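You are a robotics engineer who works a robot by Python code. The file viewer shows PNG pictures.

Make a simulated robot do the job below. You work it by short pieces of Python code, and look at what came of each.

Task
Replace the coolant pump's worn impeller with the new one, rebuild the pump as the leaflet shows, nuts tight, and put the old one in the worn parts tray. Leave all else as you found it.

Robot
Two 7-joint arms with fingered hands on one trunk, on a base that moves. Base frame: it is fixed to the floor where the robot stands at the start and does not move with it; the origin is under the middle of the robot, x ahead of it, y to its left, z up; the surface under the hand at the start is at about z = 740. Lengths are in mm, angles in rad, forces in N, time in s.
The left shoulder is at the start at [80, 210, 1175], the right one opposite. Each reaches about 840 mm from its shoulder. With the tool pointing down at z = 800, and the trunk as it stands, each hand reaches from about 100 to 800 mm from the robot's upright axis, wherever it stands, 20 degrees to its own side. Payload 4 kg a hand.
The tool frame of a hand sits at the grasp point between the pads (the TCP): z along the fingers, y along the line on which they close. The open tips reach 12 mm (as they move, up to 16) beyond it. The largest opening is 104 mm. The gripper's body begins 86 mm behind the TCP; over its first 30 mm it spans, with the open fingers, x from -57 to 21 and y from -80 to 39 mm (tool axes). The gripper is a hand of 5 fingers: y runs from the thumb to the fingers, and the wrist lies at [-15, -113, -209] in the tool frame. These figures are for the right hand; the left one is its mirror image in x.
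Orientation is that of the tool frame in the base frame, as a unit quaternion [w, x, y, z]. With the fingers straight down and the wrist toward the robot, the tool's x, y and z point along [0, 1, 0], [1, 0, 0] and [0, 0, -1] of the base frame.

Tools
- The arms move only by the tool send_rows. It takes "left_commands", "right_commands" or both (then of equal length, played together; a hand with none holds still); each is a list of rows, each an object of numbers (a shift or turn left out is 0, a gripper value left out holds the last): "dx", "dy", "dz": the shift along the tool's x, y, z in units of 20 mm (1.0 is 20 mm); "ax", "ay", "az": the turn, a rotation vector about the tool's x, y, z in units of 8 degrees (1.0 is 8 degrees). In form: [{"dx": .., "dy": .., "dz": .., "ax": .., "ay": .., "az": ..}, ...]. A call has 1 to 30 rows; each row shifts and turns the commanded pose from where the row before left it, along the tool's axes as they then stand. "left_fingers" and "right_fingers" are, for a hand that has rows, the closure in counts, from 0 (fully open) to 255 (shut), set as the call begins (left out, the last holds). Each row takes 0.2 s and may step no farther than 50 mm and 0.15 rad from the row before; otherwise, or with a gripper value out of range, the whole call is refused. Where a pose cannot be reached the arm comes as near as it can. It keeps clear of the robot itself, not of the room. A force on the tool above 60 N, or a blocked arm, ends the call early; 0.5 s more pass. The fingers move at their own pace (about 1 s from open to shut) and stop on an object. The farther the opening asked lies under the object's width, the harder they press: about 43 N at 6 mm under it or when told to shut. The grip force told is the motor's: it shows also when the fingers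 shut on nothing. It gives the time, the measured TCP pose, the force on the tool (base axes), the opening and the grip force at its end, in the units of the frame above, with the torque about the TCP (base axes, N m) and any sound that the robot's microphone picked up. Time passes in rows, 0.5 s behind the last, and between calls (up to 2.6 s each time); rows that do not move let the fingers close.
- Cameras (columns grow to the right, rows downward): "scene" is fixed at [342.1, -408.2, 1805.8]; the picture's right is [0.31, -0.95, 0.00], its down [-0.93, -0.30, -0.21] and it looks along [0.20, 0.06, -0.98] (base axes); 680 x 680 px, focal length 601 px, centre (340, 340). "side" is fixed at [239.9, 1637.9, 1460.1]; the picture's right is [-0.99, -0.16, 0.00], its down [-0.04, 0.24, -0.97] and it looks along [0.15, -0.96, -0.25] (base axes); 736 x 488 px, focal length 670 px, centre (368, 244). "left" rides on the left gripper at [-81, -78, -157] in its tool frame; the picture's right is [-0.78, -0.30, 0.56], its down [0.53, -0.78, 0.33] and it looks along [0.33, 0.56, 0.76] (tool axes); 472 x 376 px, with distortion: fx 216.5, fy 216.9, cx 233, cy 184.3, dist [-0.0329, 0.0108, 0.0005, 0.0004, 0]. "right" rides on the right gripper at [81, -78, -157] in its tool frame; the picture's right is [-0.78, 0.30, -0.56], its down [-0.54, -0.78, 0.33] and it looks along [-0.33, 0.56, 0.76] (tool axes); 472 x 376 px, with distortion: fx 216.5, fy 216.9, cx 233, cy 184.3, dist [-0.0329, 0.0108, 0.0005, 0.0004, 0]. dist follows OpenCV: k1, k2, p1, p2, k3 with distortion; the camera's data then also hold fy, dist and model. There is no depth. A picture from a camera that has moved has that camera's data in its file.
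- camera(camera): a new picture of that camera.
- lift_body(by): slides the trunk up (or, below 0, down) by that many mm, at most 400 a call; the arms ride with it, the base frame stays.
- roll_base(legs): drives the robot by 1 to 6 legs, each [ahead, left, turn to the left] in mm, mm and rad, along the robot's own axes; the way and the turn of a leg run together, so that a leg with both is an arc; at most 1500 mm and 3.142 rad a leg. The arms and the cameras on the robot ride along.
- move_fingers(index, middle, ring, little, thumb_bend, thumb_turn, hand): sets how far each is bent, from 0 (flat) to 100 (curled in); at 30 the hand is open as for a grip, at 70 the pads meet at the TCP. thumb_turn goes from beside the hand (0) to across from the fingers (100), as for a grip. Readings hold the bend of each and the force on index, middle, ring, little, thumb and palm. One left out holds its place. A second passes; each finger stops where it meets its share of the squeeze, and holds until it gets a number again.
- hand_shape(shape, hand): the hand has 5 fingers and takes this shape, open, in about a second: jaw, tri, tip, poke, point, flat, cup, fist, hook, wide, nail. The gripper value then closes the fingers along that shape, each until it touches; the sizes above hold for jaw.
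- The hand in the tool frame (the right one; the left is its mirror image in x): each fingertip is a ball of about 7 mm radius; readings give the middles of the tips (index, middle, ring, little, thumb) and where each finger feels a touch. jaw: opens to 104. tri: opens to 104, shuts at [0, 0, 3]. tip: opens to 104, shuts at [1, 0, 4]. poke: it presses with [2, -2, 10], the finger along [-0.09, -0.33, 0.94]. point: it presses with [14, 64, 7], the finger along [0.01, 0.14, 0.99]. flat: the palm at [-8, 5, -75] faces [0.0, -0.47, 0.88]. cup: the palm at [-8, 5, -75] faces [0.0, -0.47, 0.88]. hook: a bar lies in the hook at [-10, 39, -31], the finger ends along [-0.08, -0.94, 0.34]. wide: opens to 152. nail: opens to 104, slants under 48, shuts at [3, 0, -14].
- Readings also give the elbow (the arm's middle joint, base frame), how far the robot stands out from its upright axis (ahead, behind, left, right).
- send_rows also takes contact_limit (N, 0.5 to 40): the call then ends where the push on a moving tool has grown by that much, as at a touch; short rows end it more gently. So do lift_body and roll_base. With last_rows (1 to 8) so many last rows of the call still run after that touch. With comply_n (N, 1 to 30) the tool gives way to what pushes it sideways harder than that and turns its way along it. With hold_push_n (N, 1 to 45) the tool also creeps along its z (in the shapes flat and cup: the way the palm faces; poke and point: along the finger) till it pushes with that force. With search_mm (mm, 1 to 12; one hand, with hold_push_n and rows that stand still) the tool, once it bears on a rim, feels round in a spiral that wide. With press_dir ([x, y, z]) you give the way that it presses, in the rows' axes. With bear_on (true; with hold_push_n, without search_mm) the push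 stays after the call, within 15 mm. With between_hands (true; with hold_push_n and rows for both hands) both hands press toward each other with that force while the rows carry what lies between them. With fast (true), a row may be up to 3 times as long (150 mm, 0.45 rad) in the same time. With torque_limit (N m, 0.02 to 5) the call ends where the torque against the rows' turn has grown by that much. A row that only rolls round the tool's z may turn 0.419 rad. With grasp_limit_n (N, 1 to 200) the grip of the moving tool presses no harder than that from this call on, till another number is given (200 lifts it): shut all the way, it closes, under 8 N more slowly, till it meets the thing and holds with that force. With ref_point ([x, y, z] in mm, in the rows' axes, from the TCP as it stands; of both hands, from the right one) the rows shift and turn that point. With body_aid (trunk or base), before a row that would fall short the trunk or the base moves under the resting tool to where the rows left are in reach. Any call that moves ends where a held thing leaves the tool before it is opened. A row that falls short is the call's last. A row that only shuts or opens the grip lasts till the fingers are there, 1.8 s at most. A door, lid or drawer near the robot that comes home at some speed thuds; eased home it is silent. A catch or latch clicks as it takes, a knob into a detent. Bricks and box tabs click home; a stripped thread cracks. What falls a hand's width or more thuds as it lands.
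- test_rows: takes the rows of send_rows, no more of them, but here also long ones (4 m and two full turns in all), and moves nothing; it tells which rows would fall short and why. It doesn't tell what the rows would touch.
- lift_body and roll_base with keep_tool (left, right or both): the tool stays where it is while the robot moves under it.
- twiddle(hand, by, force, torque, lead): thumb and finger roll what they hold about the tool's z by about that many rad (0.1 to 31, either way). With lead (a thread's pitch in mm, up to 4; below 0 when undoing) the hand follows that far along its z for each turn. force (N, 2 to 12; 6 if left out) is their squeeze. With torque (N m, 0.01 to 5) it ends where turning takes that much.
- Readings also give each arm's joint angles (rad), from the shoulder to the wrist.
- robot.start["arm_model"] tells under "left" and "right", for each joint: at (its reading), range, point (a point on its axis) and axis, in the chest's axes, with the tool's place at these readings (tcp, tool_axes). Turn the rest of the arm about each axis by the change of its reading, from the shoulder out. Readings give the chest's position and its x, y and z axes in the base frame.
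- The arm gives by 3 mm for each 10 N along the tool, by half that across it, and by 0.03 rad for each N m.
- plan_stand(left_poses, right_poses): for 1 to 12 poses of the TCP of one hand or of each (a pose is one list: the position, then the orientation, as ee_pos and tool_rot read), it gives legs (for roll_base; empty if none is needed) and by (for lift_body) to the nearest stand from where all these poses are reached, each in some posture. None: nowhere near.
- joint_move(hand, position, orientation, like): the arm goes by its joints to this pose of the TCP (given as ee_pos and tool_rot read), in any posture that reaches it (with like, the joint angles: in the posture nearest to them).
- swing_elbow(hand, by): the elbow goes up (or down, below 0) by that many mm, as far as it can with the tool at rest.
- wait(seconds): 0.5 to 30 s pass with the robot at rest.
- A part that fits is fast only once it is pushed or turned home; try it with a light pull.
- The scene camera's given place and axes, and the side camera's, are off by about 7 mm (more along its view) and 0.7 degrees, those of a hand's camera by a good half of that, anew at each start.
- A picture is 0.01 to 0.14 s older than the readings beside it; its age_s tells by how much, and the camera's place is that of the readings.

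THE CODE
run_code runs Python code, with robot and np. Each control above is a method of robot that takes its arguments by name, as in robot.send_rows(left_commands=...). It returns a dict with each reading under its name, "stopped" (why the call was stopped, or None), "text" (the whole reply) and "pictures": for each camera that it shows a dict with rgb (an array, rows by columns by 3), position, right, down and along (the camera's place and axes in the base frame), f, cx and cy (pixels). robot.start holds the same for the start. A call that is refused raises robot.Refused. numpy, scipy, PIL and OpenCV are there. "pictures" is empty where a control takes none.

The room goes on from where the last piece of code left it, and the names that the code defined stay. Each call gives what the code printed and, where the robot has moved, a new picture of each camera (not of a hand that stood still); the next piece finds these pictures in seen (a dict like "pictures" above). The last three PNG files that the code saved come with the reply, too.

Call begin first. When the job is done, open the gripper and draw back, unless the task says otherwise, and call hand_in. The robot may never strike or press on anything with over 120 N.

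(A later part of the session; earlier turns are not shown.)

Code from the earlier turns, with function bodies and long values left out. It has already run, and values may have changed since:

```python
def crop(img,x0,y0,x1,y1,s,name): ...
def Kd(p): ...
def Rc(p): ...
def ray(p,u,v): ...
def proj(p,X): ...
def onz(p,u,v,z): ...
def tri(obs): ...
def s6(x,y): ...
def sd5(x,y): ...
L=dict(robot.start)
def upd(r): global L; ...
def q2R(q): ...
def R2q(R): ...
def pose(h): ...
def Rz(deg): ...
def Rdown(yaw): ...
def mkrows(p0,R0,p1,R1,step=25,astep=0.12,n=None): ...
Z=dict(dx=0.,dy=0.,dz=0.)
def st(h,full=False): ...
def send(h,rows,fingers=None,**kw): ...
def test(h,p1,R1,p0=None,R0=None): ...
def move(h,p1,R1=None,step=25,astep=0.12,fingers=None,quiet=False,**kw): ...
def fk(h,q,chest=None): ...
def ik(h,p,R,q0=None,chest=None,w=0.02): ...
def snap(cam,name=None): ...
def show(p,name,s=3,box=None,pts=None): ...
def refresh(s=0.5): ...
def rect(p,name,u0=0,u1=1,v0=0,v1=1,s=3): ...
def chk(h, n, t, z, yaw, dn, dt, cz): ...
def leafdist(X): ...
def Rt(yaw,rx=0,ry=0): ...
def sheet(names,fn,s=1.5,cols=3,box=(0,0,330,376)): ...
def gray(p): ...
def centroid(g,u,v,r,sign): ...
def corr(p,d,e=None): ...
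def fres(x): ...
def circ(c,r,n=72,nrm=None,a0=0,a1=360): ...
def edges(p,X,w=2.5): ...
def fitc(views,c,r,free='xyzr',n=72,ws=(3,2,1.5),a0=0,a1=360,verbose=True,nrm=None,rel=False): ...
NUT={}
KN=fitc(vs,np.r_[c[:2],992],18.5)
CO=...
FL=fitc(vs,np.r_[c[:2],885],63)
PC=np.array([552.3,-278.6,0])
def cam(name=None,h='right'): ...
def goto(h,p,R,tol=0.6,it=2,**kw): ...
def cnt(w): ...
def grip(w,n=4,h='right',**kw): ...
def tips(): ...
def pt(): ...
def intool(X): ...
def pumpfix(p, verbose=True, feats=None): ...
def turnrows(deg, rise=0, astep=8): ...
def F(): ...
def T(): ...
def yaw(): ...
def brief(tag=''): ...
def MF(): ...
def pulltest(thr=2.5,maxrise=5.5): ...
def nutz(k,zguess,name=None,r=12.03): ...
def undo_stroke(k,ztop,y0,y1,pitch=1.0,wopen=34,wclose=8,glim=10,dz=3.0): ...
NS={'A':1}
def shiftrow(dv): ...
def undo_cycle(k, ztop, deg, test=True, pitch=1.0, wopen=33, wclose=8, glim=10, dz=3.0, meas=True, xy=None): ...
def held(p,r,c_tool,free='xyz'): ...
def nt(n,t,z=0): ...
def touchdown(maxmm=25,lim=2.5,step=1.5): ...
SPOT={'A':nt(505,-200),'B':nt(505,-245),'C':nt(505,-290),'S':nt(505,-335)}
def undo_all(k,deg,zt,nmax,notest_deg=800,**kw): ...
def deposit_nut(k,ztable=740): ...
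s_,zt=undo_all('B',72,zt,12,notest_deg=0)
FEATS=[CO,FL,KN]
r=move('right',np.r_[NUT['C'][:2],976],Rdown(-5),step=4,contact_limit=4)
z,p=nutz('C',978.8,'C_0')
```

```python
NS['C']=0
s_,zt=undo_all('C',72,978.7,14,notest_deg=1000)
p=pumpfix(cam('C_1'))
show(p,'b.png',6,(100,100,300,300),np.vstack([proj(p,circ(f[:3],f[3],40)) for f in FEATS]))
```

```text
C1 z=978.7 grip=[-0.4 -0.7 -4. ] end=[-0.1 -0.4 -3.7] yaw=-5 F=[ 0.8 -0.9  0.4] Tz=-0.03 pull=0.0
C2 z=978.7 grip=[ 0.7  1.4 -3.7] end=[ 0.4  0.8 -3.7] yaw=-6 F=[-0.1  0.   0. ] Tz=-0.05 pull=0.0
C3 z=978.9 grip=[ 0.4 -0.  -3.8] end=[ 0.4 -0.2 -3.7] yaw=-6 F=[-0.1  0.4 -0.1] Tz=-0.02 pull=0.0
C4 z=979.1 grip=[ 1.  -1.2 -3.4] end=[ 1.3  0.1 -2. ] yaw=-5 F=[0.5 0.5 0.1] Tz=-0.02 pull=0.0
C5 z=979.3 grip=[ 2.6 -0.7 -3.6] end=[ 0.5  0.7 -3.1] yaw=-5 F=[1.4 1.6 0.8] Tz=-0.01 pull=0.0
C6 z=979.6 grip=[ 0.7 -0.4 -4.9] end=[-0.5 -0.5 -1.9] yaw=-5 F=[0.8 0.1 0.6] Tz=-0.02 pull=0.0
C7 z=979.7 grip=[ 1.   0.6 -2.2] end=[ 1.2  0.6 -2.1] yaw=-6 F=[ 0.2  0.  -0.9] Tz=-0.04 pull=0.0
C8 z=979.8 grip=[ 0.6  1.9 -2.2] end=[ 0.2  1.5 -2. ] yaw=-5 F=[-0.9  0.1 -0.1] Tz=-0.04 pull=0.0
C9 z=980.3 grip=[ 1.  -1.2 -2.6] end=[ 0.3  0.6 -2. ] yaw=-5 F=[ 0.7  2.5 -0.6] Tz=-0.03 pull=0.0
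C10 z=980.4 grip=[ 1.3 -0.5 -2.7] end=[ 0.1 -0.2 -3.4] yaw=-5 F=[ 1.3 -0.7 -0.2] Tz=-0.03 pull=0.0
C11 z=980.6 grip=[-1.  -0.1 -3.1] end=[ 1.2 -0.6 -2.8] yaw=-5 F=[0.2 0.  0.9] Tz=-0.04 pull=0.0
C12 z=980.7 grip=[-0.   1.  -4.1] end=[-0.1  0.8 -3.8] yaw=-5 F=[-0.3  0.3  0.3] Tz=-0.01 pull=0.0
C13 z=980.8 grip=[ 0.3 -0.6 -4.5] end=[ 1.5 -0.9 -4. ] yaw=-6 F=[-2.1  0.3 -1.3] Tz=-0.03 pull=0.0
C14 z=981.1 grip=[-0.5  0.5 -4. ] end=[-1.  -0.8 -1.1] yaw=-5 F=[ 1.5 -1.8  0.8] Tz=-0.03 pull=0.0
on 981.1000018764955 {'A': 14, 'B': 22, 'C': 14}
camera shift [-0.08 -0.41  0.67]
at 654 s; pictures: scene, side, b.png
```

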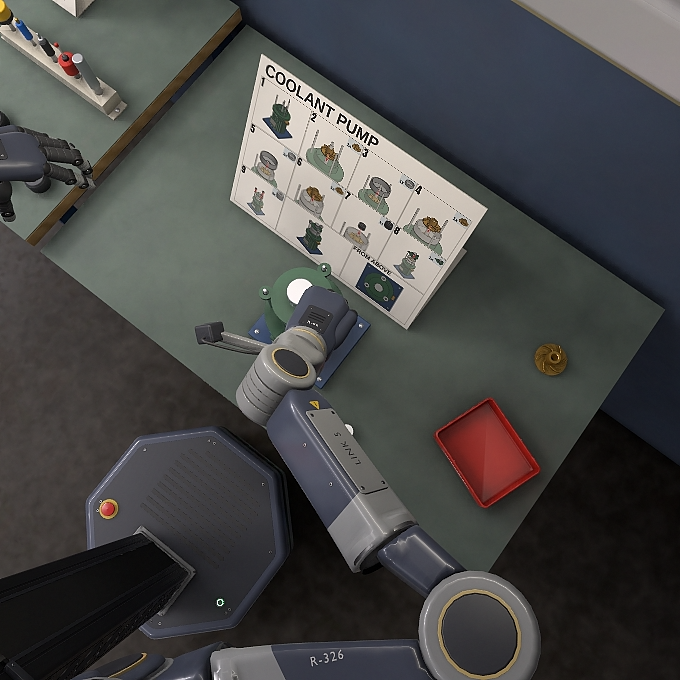

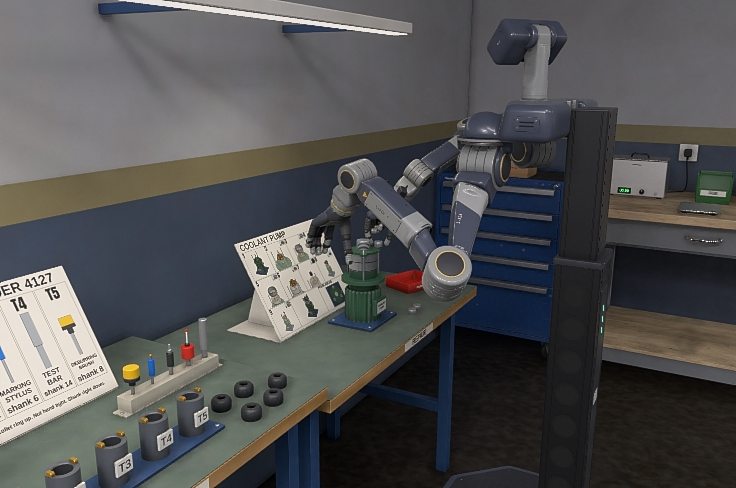

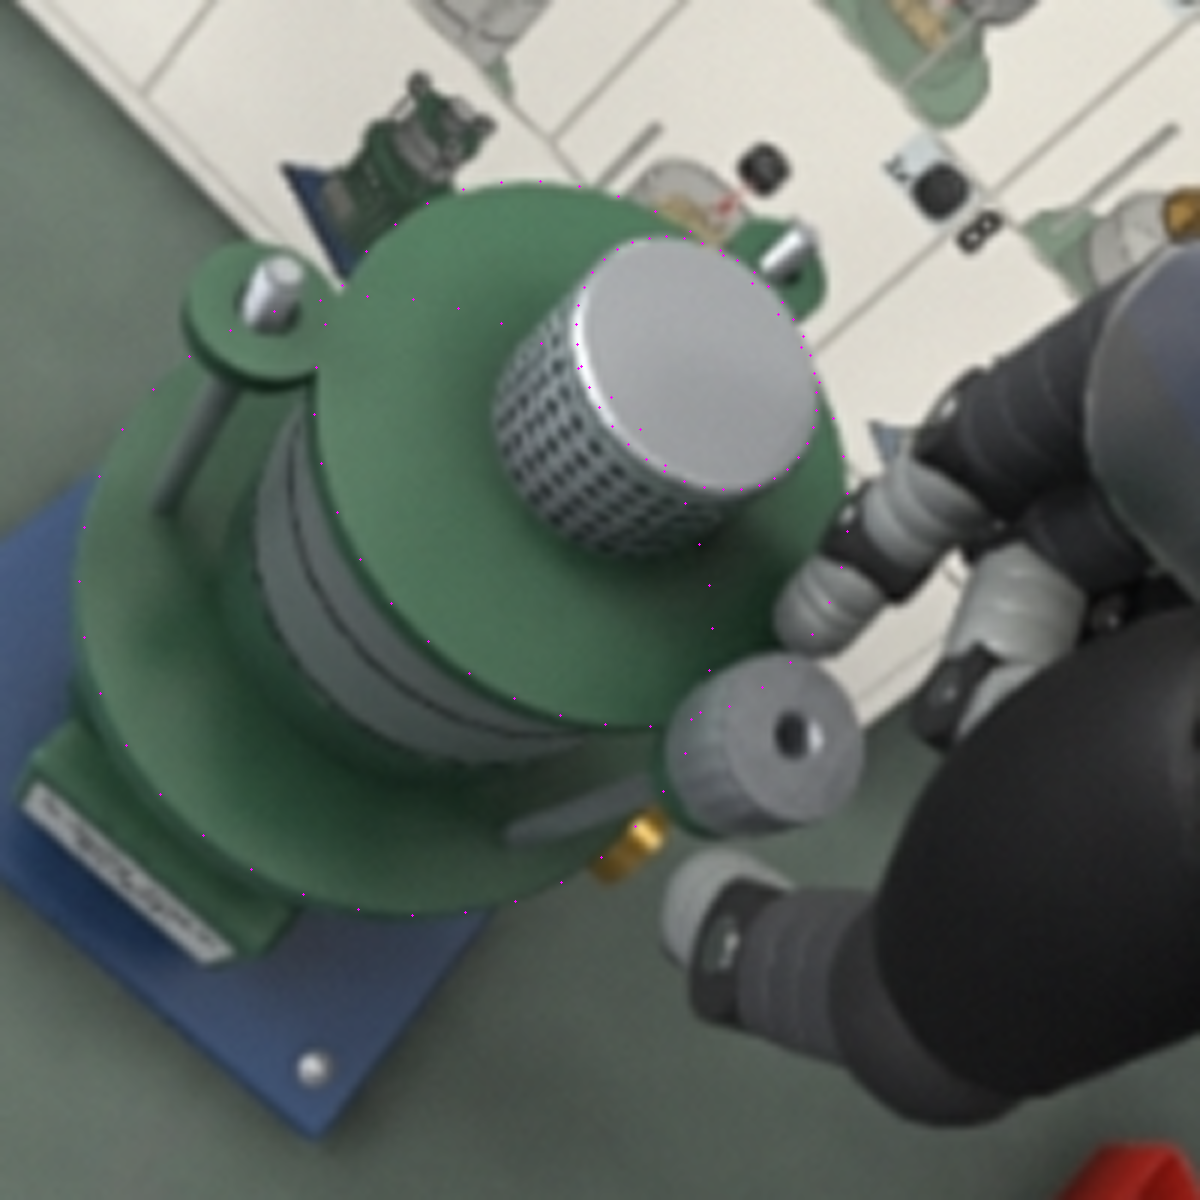

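```python
s_,zt=undo_all('C',72,zt,14,notest_deg=0)
if s_=='free': deposit_nut('C')
```

```text
C15 z=981.2 grip=[-1.6 -0.  -3.9] end=[-0.4 -1.7 -4.3] yaw=-5 F=[-0.2 -4.2 -0.7] Tz=-0.03 pull=2.5
C16 z=981.4 grip=[ 0.7  0.5 -3. ] end=[ 1.1 -0.2 -3.2] yaw=-5 F=[-0.9  0.6  0.2] Tz=-0.02 pull=3.8
C17 z=981.6 grip=[ 0.7 -0.5 -1.5] end=[ 0.4 -0.9 -1.1] yaw=-6 F=[-0.1  0.   0.2] Tz=0.0 pull=2.5
C18 z=981.8 grip=[-0.5  1.1 -3. ] end=[ 0.2  0.6 -1.4] yaw=-5 F=[-0.9  1.5 -0.2] Tz=-0.05 pull=2.5
C19 z=982.1 grip=[ 0.5  1.  -4.4] end=[-0.5  0.3 -2. ] yaw=-5 F=[-0.3  1.8  1.8] Tz=-0.03 pull=3.8
C20 z=982.1 grip=[-0.   1.5 -3.6] end=[-0.   1.5 -3.1] yaw=-5 F=[-1.   0.5 -0.3] Tz=-0.02 pull=2.5
C21 z=982.3 grip=[ 0.7  0.7 -2.8] end=[ 0.4  0.6 -2.3] yaw=-6 F=[-0.7 -0.4 -0.2] Tz=0.0 pull=2.5
 FREE p=[ 511.4 -315.2  986.9] yaw=-5 F=[ 0.2  0.7 -1. ] T=[-0.03  0.02  0.01] w=19.9 mid=[ 0.  -0.8  3.3] ff=(7.9, 7.9)  
free 982.3641726390048 {'A': 14, 'B': 22, 'C': 22}
lift p=[ 511.5 -313.7 1034.6] yaw=-5 F=[ 0.5 -0.9 -0.9] T=[-0.01  0.02  0.03] w=19.9 mid=[ 0.  -0.8  3.3] ff=(8.0, 7.9)  
right t=741.6 p=[ 380.4 -442.7  768.2] z=[-0.  0. -1.] yaw=-0.1 F=[0.8, 0.0, 0.1] T=[0.01, 0.0, 0.02] w=19.9 g=9.7 ff=[7.8, 0.0, 0.0, 0.0, 7.8, 0.0] stop=None
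down touch p=[ 380.1 -442.3  753.7] yaw=-0 F=[0.8 0.8 0.6] T=[-0.02 -0.03 -0.01] w=20.1 mid=[0.3 0.1 3.1] ff=(8.7, 8.7)  
fit [ 378.92 -442.56  756.     12.03] med 0.12 n 58
at 751 s; pictures: scene, right, side, a.png
```

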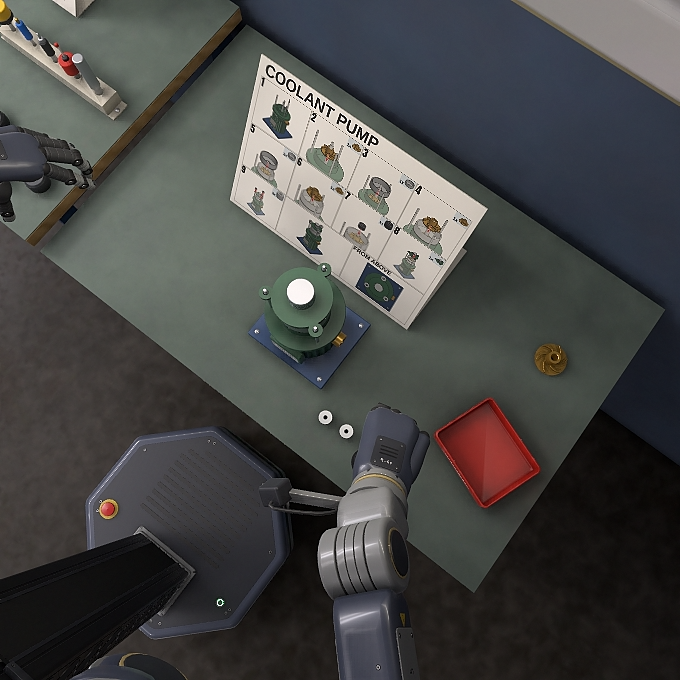

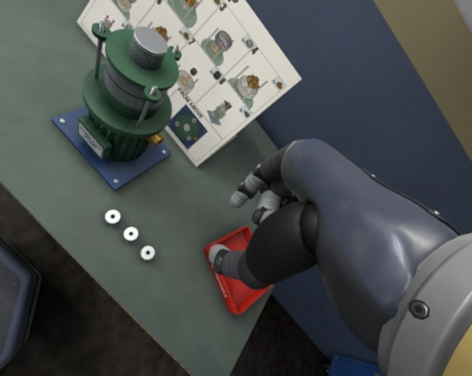

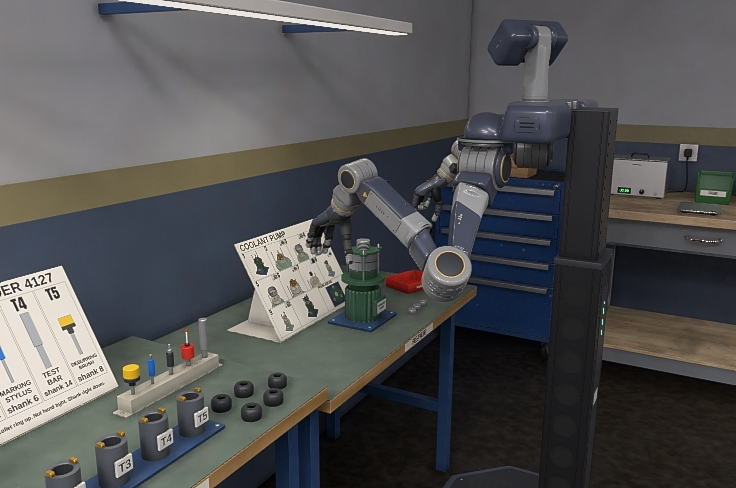

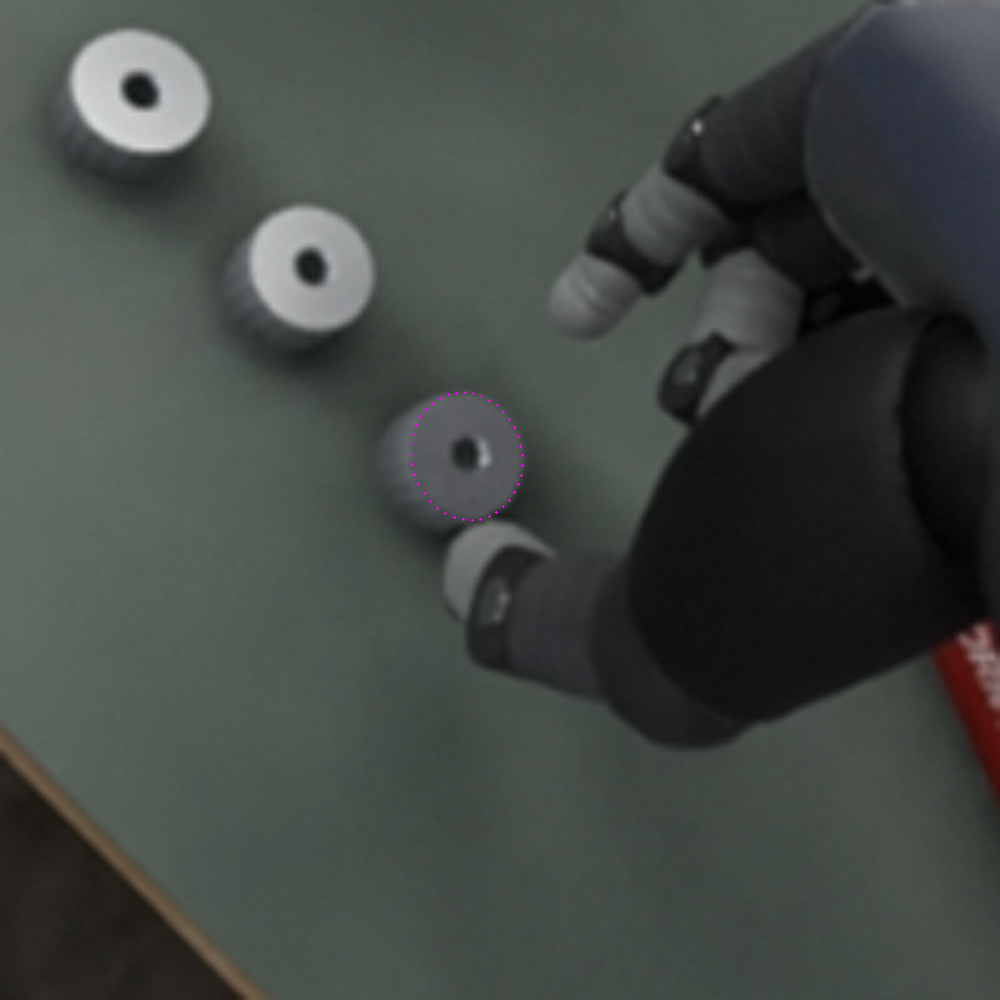

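```python
move('left',(590,230,1090),Rdown(-30)); st('left',True)
move('right',PC+[0,0,1040],Rdown(10))
r=upd(robot.hand_shape(shape='tri',hand='right')); st('right',True)
grip(58,5); goto('right',PC+[0,0,1015],Rdown(10)); st('right',True)
p=pumpfix(cam('K0'))
pp,RR=pose('right')
show(p,'b.png',6,(100,130,300,330),np.vstack([proj(p,circ(f[:3],f[3],40)) for f in FEATS]))
```

```text
left t=753.1 p=[ 590.8  230.9 1090.3] z=[-0.   -0.01 -1.  ] yaw=-30.1 F=[1.6, 0.1, -0.4] T=[0.04, 0.02, 0.0] w=103.6 g=0.1 ff=[0.1, 0.0, 0.0, 0.0, 0.0, 0.0] stop=None
left t=753.1 p=[ 590.8  230.9 1090.3] z=[-0.   -0.01 -1.  ] yaw=-30.1 F=[1.6, 0.1, -0.4] T=[0.04, 0.02, 0.0] w=103.6 g=0.1 ff=[0.1, 0.0, 0.0, 0.0, 0.0, 0.0] stop=None
  q=[1.625, 1.054, -0.915, 1.731, 1.309, -1.618, -0.344] elbow=[270.1, 337.9, 1108.9] tips=[[-5.8, 58.0, 2.7], [11.4, 58.8, 4.1], [27.9, 59.6, -0.3], [43.2, 56.9, -18.4], [0.6, -58.1, 2.1]] bend=[30.0, 30.0, 30.0, 30.0, 30.0, 97.0]
right t=756.1 p=[ 550.  -279.6 1039.9] z=[ 0.  0. -1.] yaw=10.1 F=[-0.5, 0.5, -0.3] T=[0.01, -0.05, 0.02] w=39.2 g=0.0 ff=[0.0, 0.0, 0.1, 0.0, 0.0, 0.1] stop=None
right t=757.0 p=[ 549.8 -279.7 1039.9] z=[ 0.  0. -1.] yaw=10.1 F=[0.2, -0.3, 0.8] T=[0.03, 0.03, 0.01] w=100.2 g=0.0 ff=[0.1, 0.0, 0.0, 0.0, 0.0, 0.0] stop=None
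  q=[0.524, 1.66, -1.733, 1.702, 1.154, -0.911, 0.855] elbow=[252.4, -547.0, 1302.8] tips=[[8.3, 57.7, 2.8], [-8.8, 54.2, 4.1], [-25.0, -6.6, -55.1], [-36.8, -7.7, -62.4], [0.7, -59.0, 2.2]] bend=[31.0, 34.0, 95.0, 96.0, 30.0, 97.0]
right t=761.3 p=[ 552.5 -278.5 1013.6] z=[ 0.  0. -1.] yaw=9.7 F=[-1.0, -0.6, 0.2] T=[0.03, -0.01, -0.03] w=57.1 g=0.1 ff=[0.0, 0.0, 0.0, 0.0, 0.1, 0.0] stop=None
right t=761.3 p=[ 552.5 -278.5 1013.6] z=[ 0.  0. -1.] yaw=9.7 F=[-1.0, -0.6, 0.2] T=[0.03, -0.01, -0.03] w=57.1 g=0.1 ff=[0.0, 0.0, 0.0, 0.0, 0.1, 0.0] stop=None
  q=[0.504, 1.614, -1.782, 1.684, 1.086, -0.883, 0.895] elbow=[259.9, -539.4, 1289.3] tips=[[7.7, 34.6, 4.2], [-8.8, 35.6, 3.5], [-24.7, -6.7, -55.2], [-36.0, -7.7, -60.8], [-0.3, -37.2, 2.8]] bend=[48.0, 48.0, 95.0, 96.0, 48.0, 100.0]
camera shift [1.73 0.48 0.79]
at 761 s; pictures: scene, right, left, side, b.png
```

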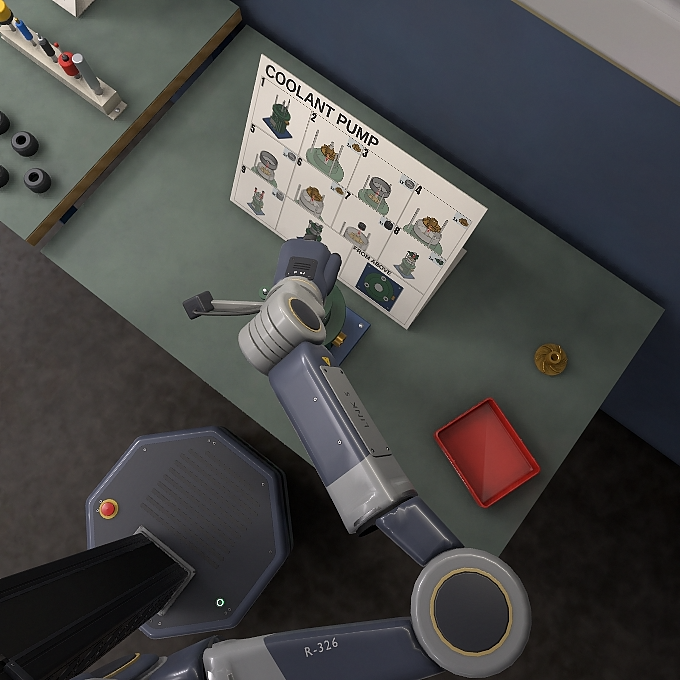

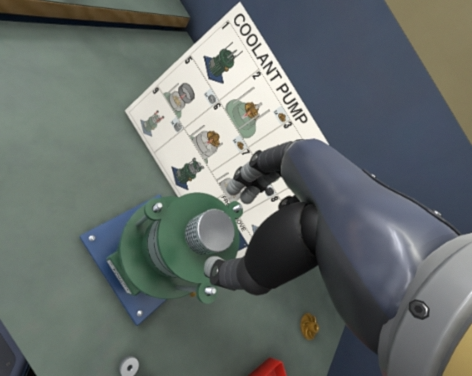

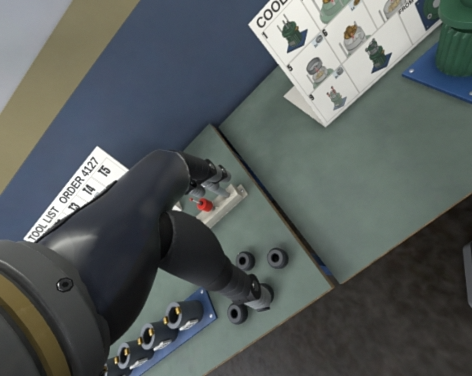

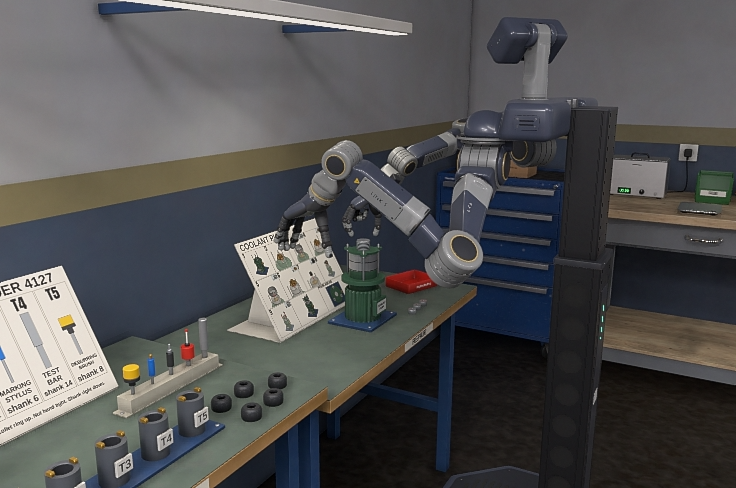

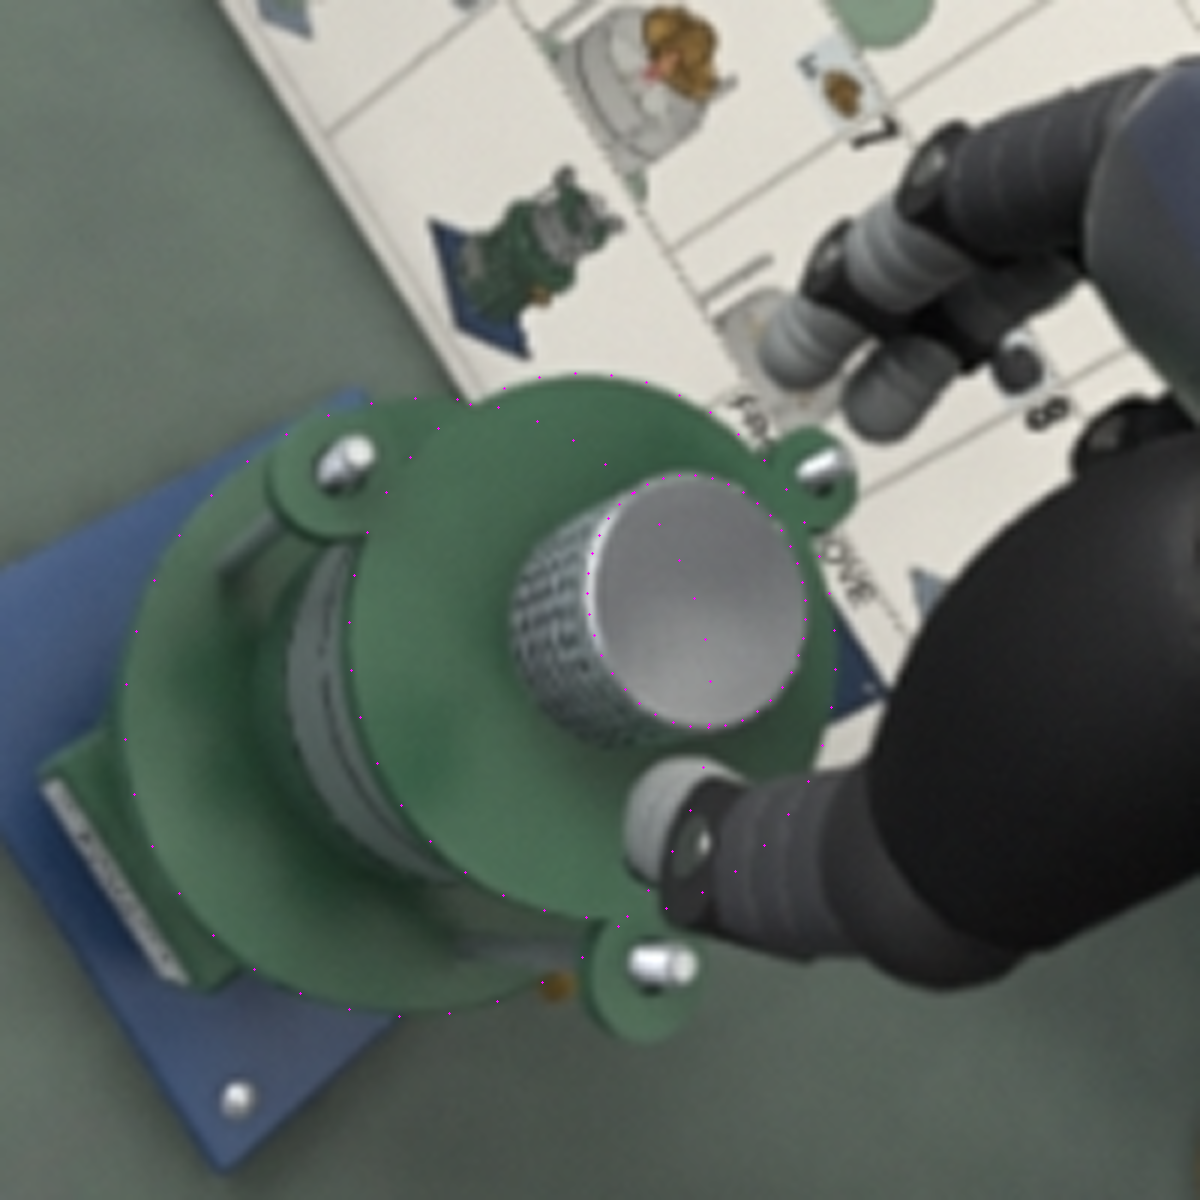

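```python
def truepos(name=None,feats=None):
    p=pumpfix(cam(name),verbose=False,feats=feats); return pose('right')[0]+p['d'],p
def servo(target,feats=None,tol=0.6,it=4,gain=0.8,zfix=True):
    for i in range(it):
        tp,p=truepos('last',feats); e=np.array(target)-tp
        if not zfix: e[2]=0
        print('  servo err',e,'shift',p['d'])
        if np.linalg.norm(e[:2])<tol and abs(e[2])<1.2: break
        if i==it-1: break
        send('right',[shiftrow(e*gain),Z,Z])
    return p
r=move('right',PC+[-1,0,983],Rdown(10),step=4,contact_limit=4); refresh()
p=servo(PC+[0,0,983.5],tol=0.8)
send('right',[Z]*6,fingers=cnt(24),grasp_limit_n=14); st('right',True)
K1=pumpfix(cam('K1'))
for i in range(4):
    send('right',[dict(dz=-0.075)]*2+[Z]*2,contact_limit=8); brief('lift')
    if L['stopped']: break
p=pumpfix(cam('K2'),feats=[FL])
show(K1,'a.png',6,(100,130,300,330)); show(p,'b.png',6,(100,130,300,330))
```

```text
right t=763.4 p=[ 550.4 -277.3  982.8] z=[-0.01 -0.   -1.  ] yaw=10.1 F=[-0.6, 0.2, 0.7] T=[0.04, 0.03, 0.03] w=57.1 g=0.0 ff=[0.0, 0.0, 0.1, 0.0, 0.1, 0.0] stop=None
  servo err [ 1.21 -0.08  0.36] shift [ 0.89 -0.12 -0.76]
  servo err [ 0.58 -0.35 -0.23] shift [ 1.02 -0.15 -0.67]
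right t=766.6 p=[ 550.7 -279.   984.3] z=[-0. -0. -1.] yaw=10.1 F=[2.1, -0.5, 0.1] T=[0.01, -0.04, -0.05] w=32.0 g=13.4 ff=[7.4, 6.3, 0.0, 0.0, 11.4, 0.0] stop=None
  q=[0.496, 1.553, -1.836, 1.662, 1.014, -0.845, 0.915] elbow=[258.6, -542.0, 1272.9] tips=[[10.1, 22.7, 4.2], [-9.5, 22.6, 3.7], [-24.5, -5.6, -64.3], [-36.3, -6.6, -69.8], [0.0, -23.7, 2.9]] bend=[57.0, 58.0, 100.0, 100.0, 57.0, 100.0]
camera shift [ 0.31  0.4  -0.24]
lift p=[ 552.1 -279.1  985.8] yaw=10 F=[ 0.9  0.5 -4.7] T=[ 0.01  0.01 -0.02] w=32.2 mid=[ 5.  -0.5  3.6] ff=(7.0, 11.3)  
lift p=[ 550.5 -278.7  988.6] yaw=10 F=[ 0.6  0.3 -4.7] T=[ 0.    0.   -0.03] w=32.2 mid=[ 5.  -0.5  3.6] ff=(7.1, 11.2)  
lift p=[ 551.7 -277.5  990.6] yaw=10 F=[ 1.5 -0.2 -4.9] T=[ 0.02 -0.01 -0.01] w=32.2 mid=[ 5.  -0.5  3.6] ff=(6.9, 11.3)  
lift p=[ 551.4 -276.9  995.3] yaw=10 F=[ 0.5 -0.8 -4.4] T=[-0.04 -0.03 -0.04] w=32.2 mid=[ 5.  -0.5  3.6] ff=(7.0, 11.4)  
camera shift [-0.08 -0.01  2.55]
at 771 s; pictures: scene, right, side, a.png, b.png
```

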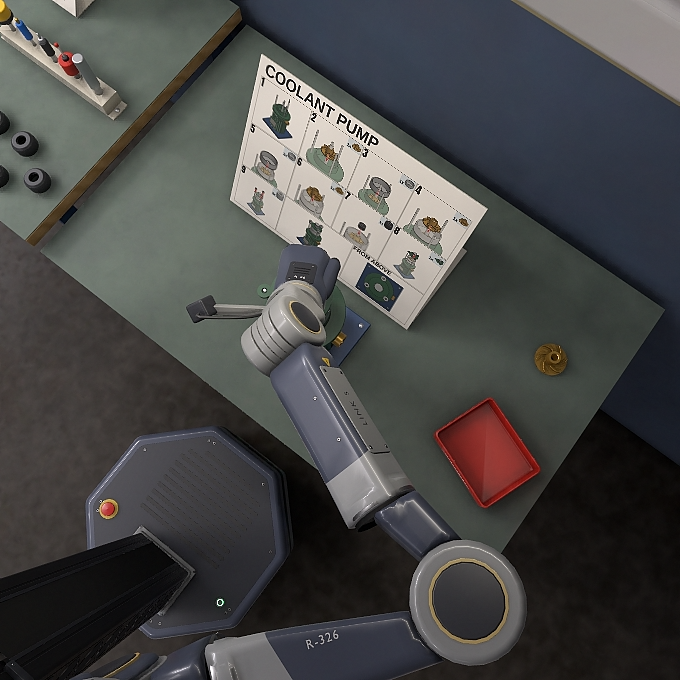

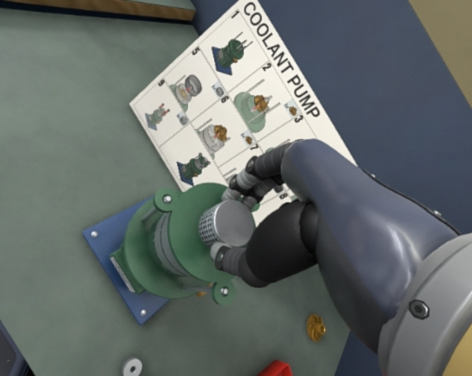

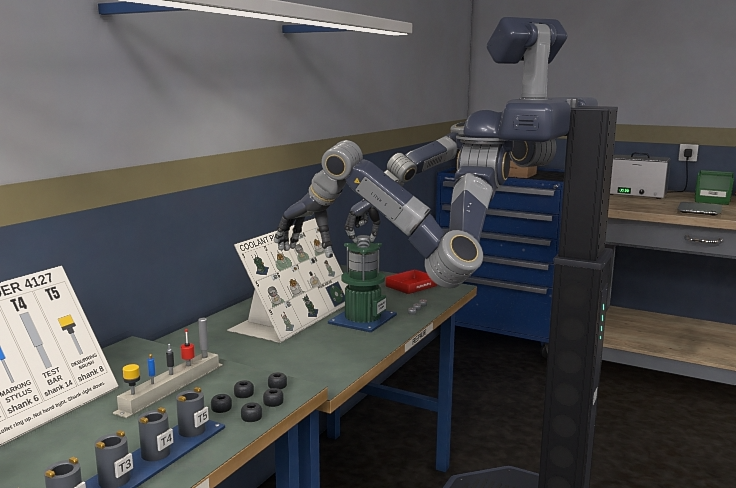

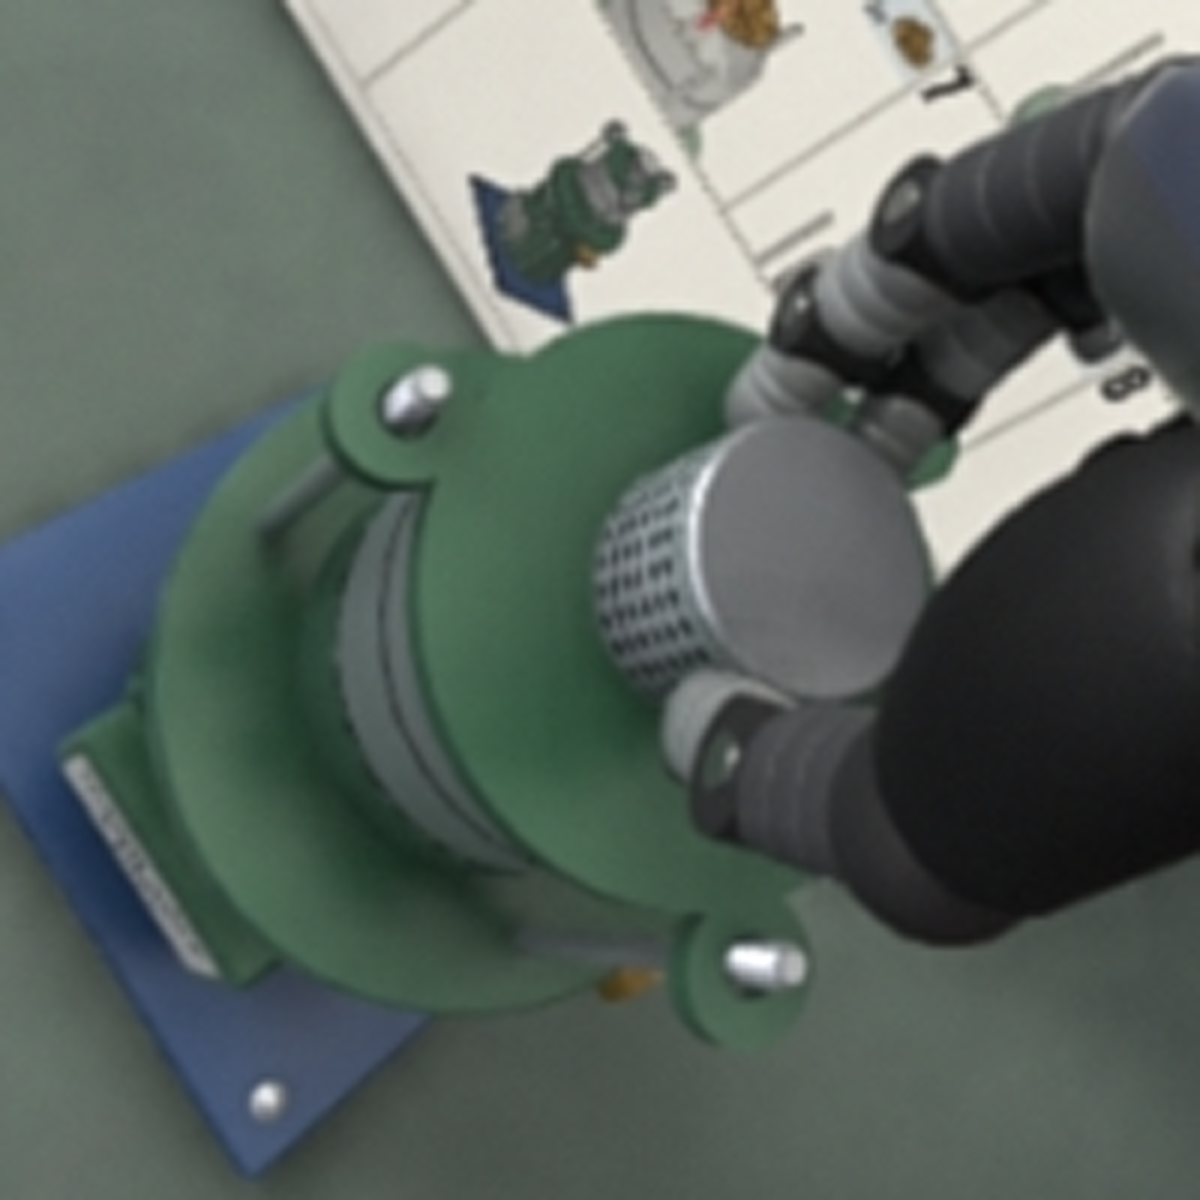

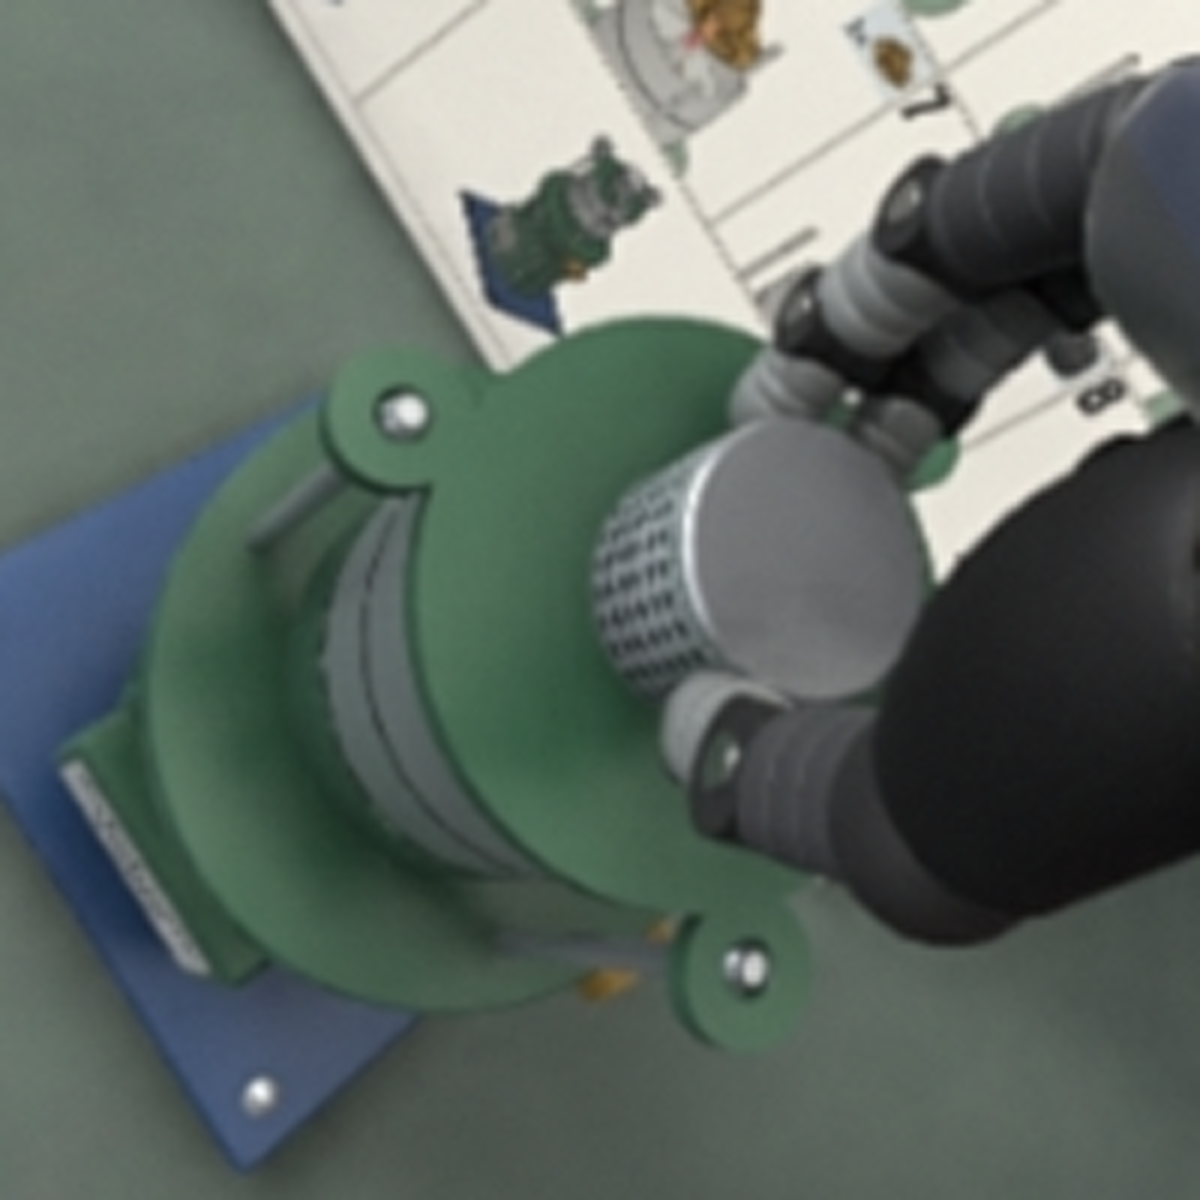

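```python
send('right',[Z]*2,grasp_limit_n=18,fingers=cnt(20))
for i in range(3):
    send('right',[dict(dz=-0.1)]*3+[Z]*2,contact_limit=5); brief('lift'); cam(f'K{3+i}')
    if L['stopped']: break
if not L['stopped']:
    send('right',[dict(dz=-0.25)]*9,contact_limit=5); brief('lift')
cam('K6')
sheet(['K3','K4','K5','K6'],'a.png',s=3.6,cols=2,box=(100,140,290,320))
SPOT['cover']=nt(535,105)
for z in(1060,900,775): print(ik('right',SPOT['cover']+[0,0,z],Rdown(10)))
q=ik('right',SPOT['cover']+[0,0,775],Rdown(10))[0]; print(np.array(fk('right',q)[2]))
```

```text
lift p=[ 550.9 -278.4  999.8] yaw=10 F=[ 1.7  0.2 -5.6] T=[-0.05 -0.06 -0.05] w=29.8 mid=[ 5.  -0.5  3.6] ff=(9.4, 16.2)  
lift p=[ 551.2 -279.3 1005.6] yaw=10 F=[ 0.2 -0.1 -4.1] T=[ 0.   -0.01 -0.01] w=29.8 mid=[ 4.9 -0.9  3.4] ff=(9.3, 16.7)  
lift p=[ 550.5 -277.9 1014.7] yaw=10 F=[ 0.1  0.3 -3.4] T=[ 0.01 -0.01  0.  ] w=29.7 mid=[ 4.9 -0.9  3.4] ff=(9.3, 16.9)  
lift p=[ 552.8 -279.  1059.5] yaw=10 F=[ 0.7  0.2 -3.7] T=[0.   0.01 0.04] w=29.7 mid=[ 4.9 -0.9  3.4] ff=(9.6, 16.9)  
(array([-0.06,  1.52, -1.52,  1.54,  0.94, -1.33,  1.15]), np.float64(0.0009631167213135647), np.float64(0.6454508627633457))
(array([-0.07,  1.07, -1.58,  1.4 ,  0.5 , -1.15,  1.13]), np.float64(0.0005819721666786438), np.float64(0.8579600337513591))
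(array([-0.15,  0.8 , -1.52,  1.08,  0.25, -0.89,  1.11]), np.float64(0.0005876195899826402), np.float64(1.0454323707273379))
[[  75.82 -303.46 1340.69]
 [  75.69 -303.66 1270.69]
 [ 139.08 -315.8  1208.02]
 [ 282.72 -363.61 1061.13]
 [ 322.87 -275.52 1045.04]
 [ 430.17 -113.09  984.2 ]
 [ 471.67 -105.86  928.35]]
at 777 s; pictures: scene, right, side, a.png
```

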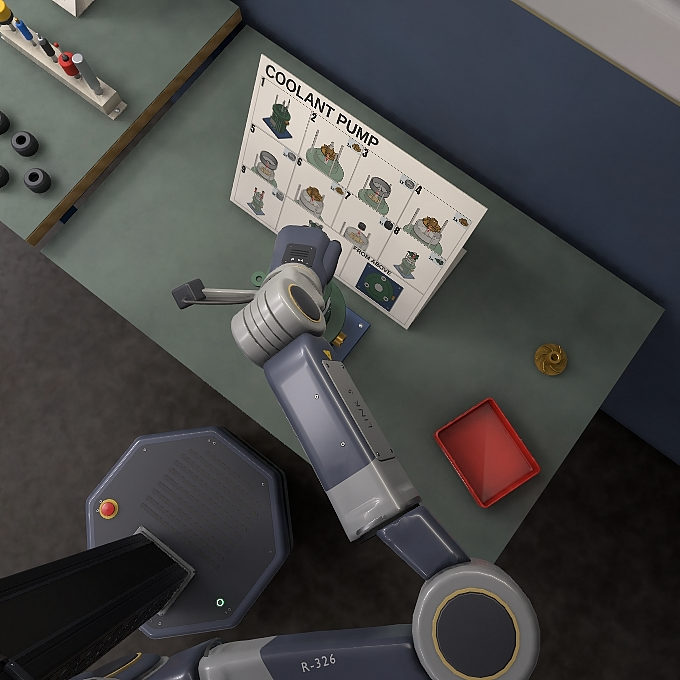

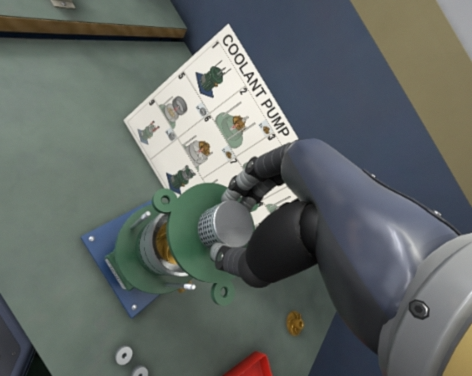

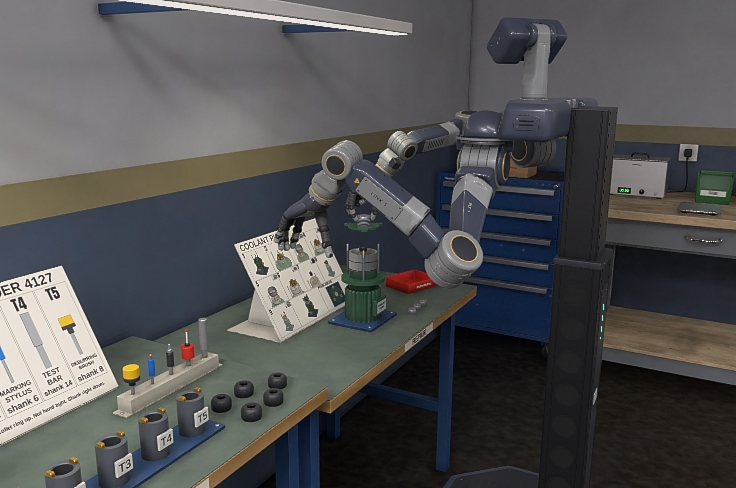

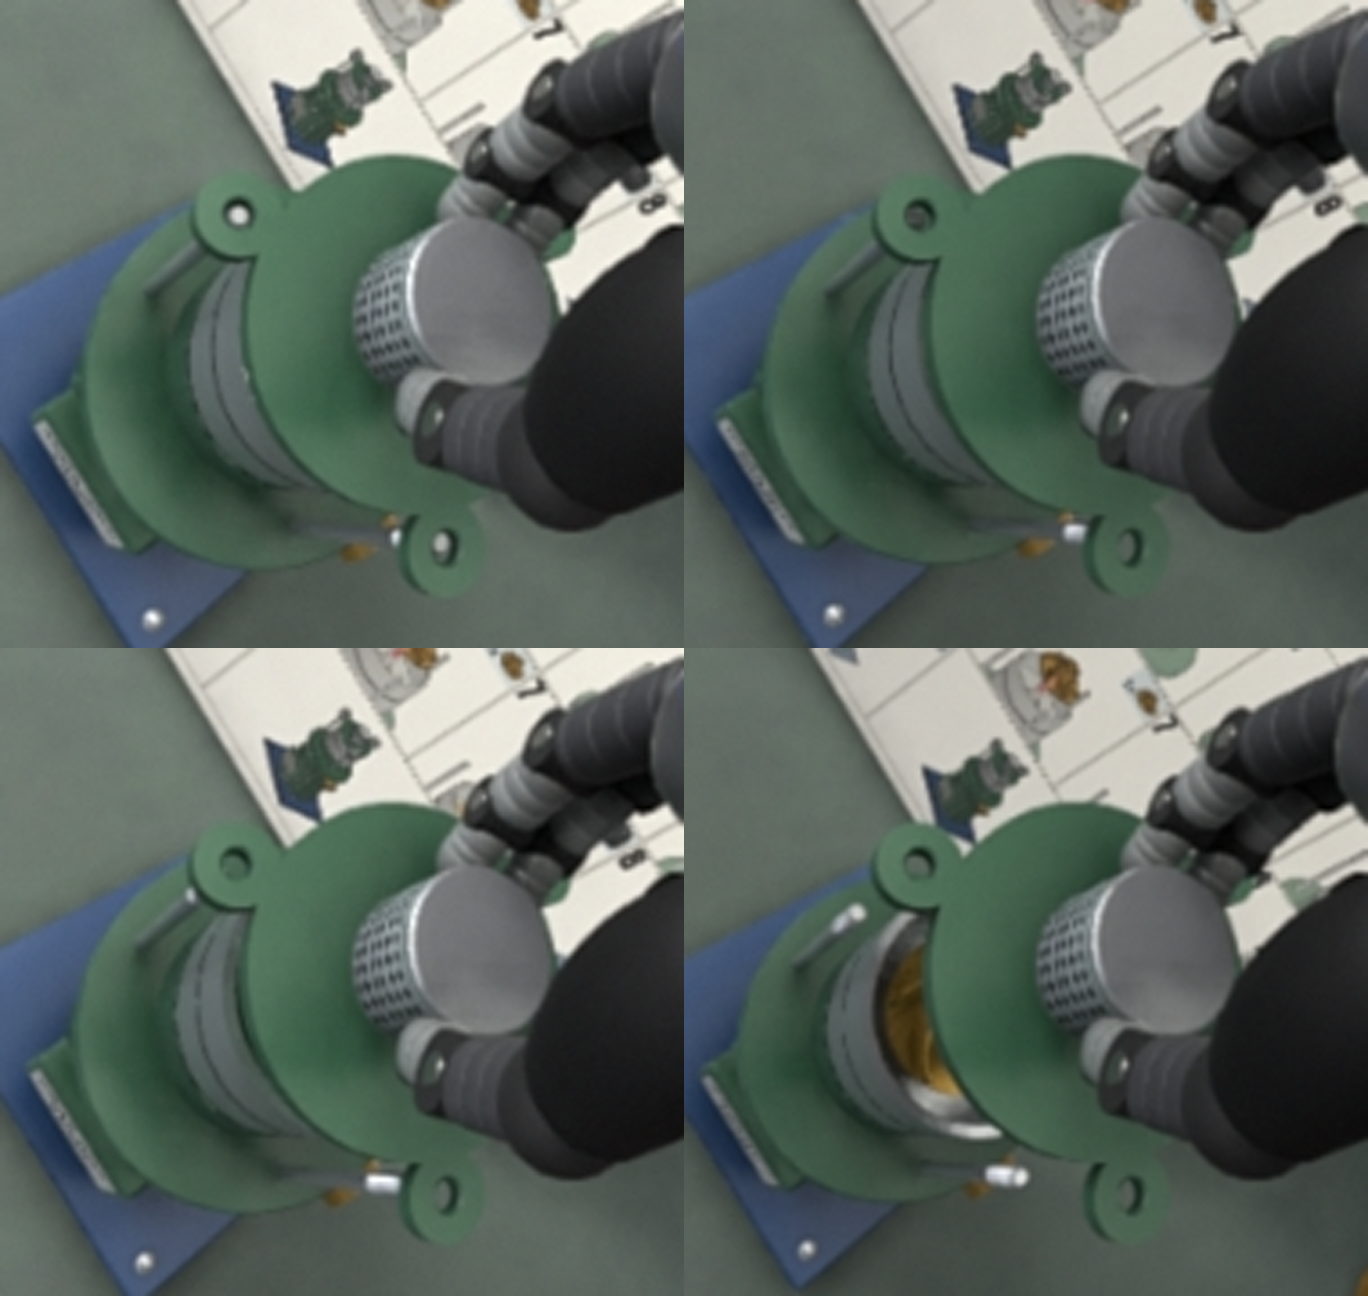

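```python
show(seen['side'],'a.png',10,(325,185,405,295))
move('right',SPOT['cover']+[0,0,1060],Rdown(10),step=20)
move('right',SPOT['cover']+[0,0,815],Rdown(10),step=20); refresh(); brief()
cam('K7'); sd=snap('side'); show(sd,'b.png',8,(290,250,400,370))
touchdown(55,lim=3)
p=cam('K8'); show(p,'c.png',6,(100,130,300,330))
```

```text
right t=779.9 p=[ 538.9  -78.  1060.5] z=[ 0.    0.01 -1.  ] yaw=10.1 F=[0.4, -0.3, -3.9] T=[0.0, -0.01, 0.01] w=29.7 g=17.3 ff=[10.2, 7.3, 0.0, 0.0, 16.8, 0.0] stop=None
right t=783.6 p=[539.  -77.7 816.7] z=[-0. -0. -1.] yaw=9.8 F=[-0.2, 0.2, -4.5] T=[0.01, -0.02, 0.0] w=29.6 g=17.9 ff=[9.8, 7.2, 0.0, 0.1, 16.7, 0.0] stop=None
 p=[538.9 -77.6 816.8] yaw=10 F=[-0.1  0.2 -3.9] T=[ 0.02 -0.03  0.03] w=29.6 mid=[ 4.4 -1.   3.6] ff=(9.8, 16.8)  
down touch p=[537.3 -78.9 772. ] yaw=10 F=[-1.3  0.6 -3.1] T=[-0.01  0.   -0.01] w=29.6 mid=[ 4.4 -1.   3.6] ff=(9.9, 17.6)
at 792 s; pictures: scene, right, side, a.png, b.png, c.png
```

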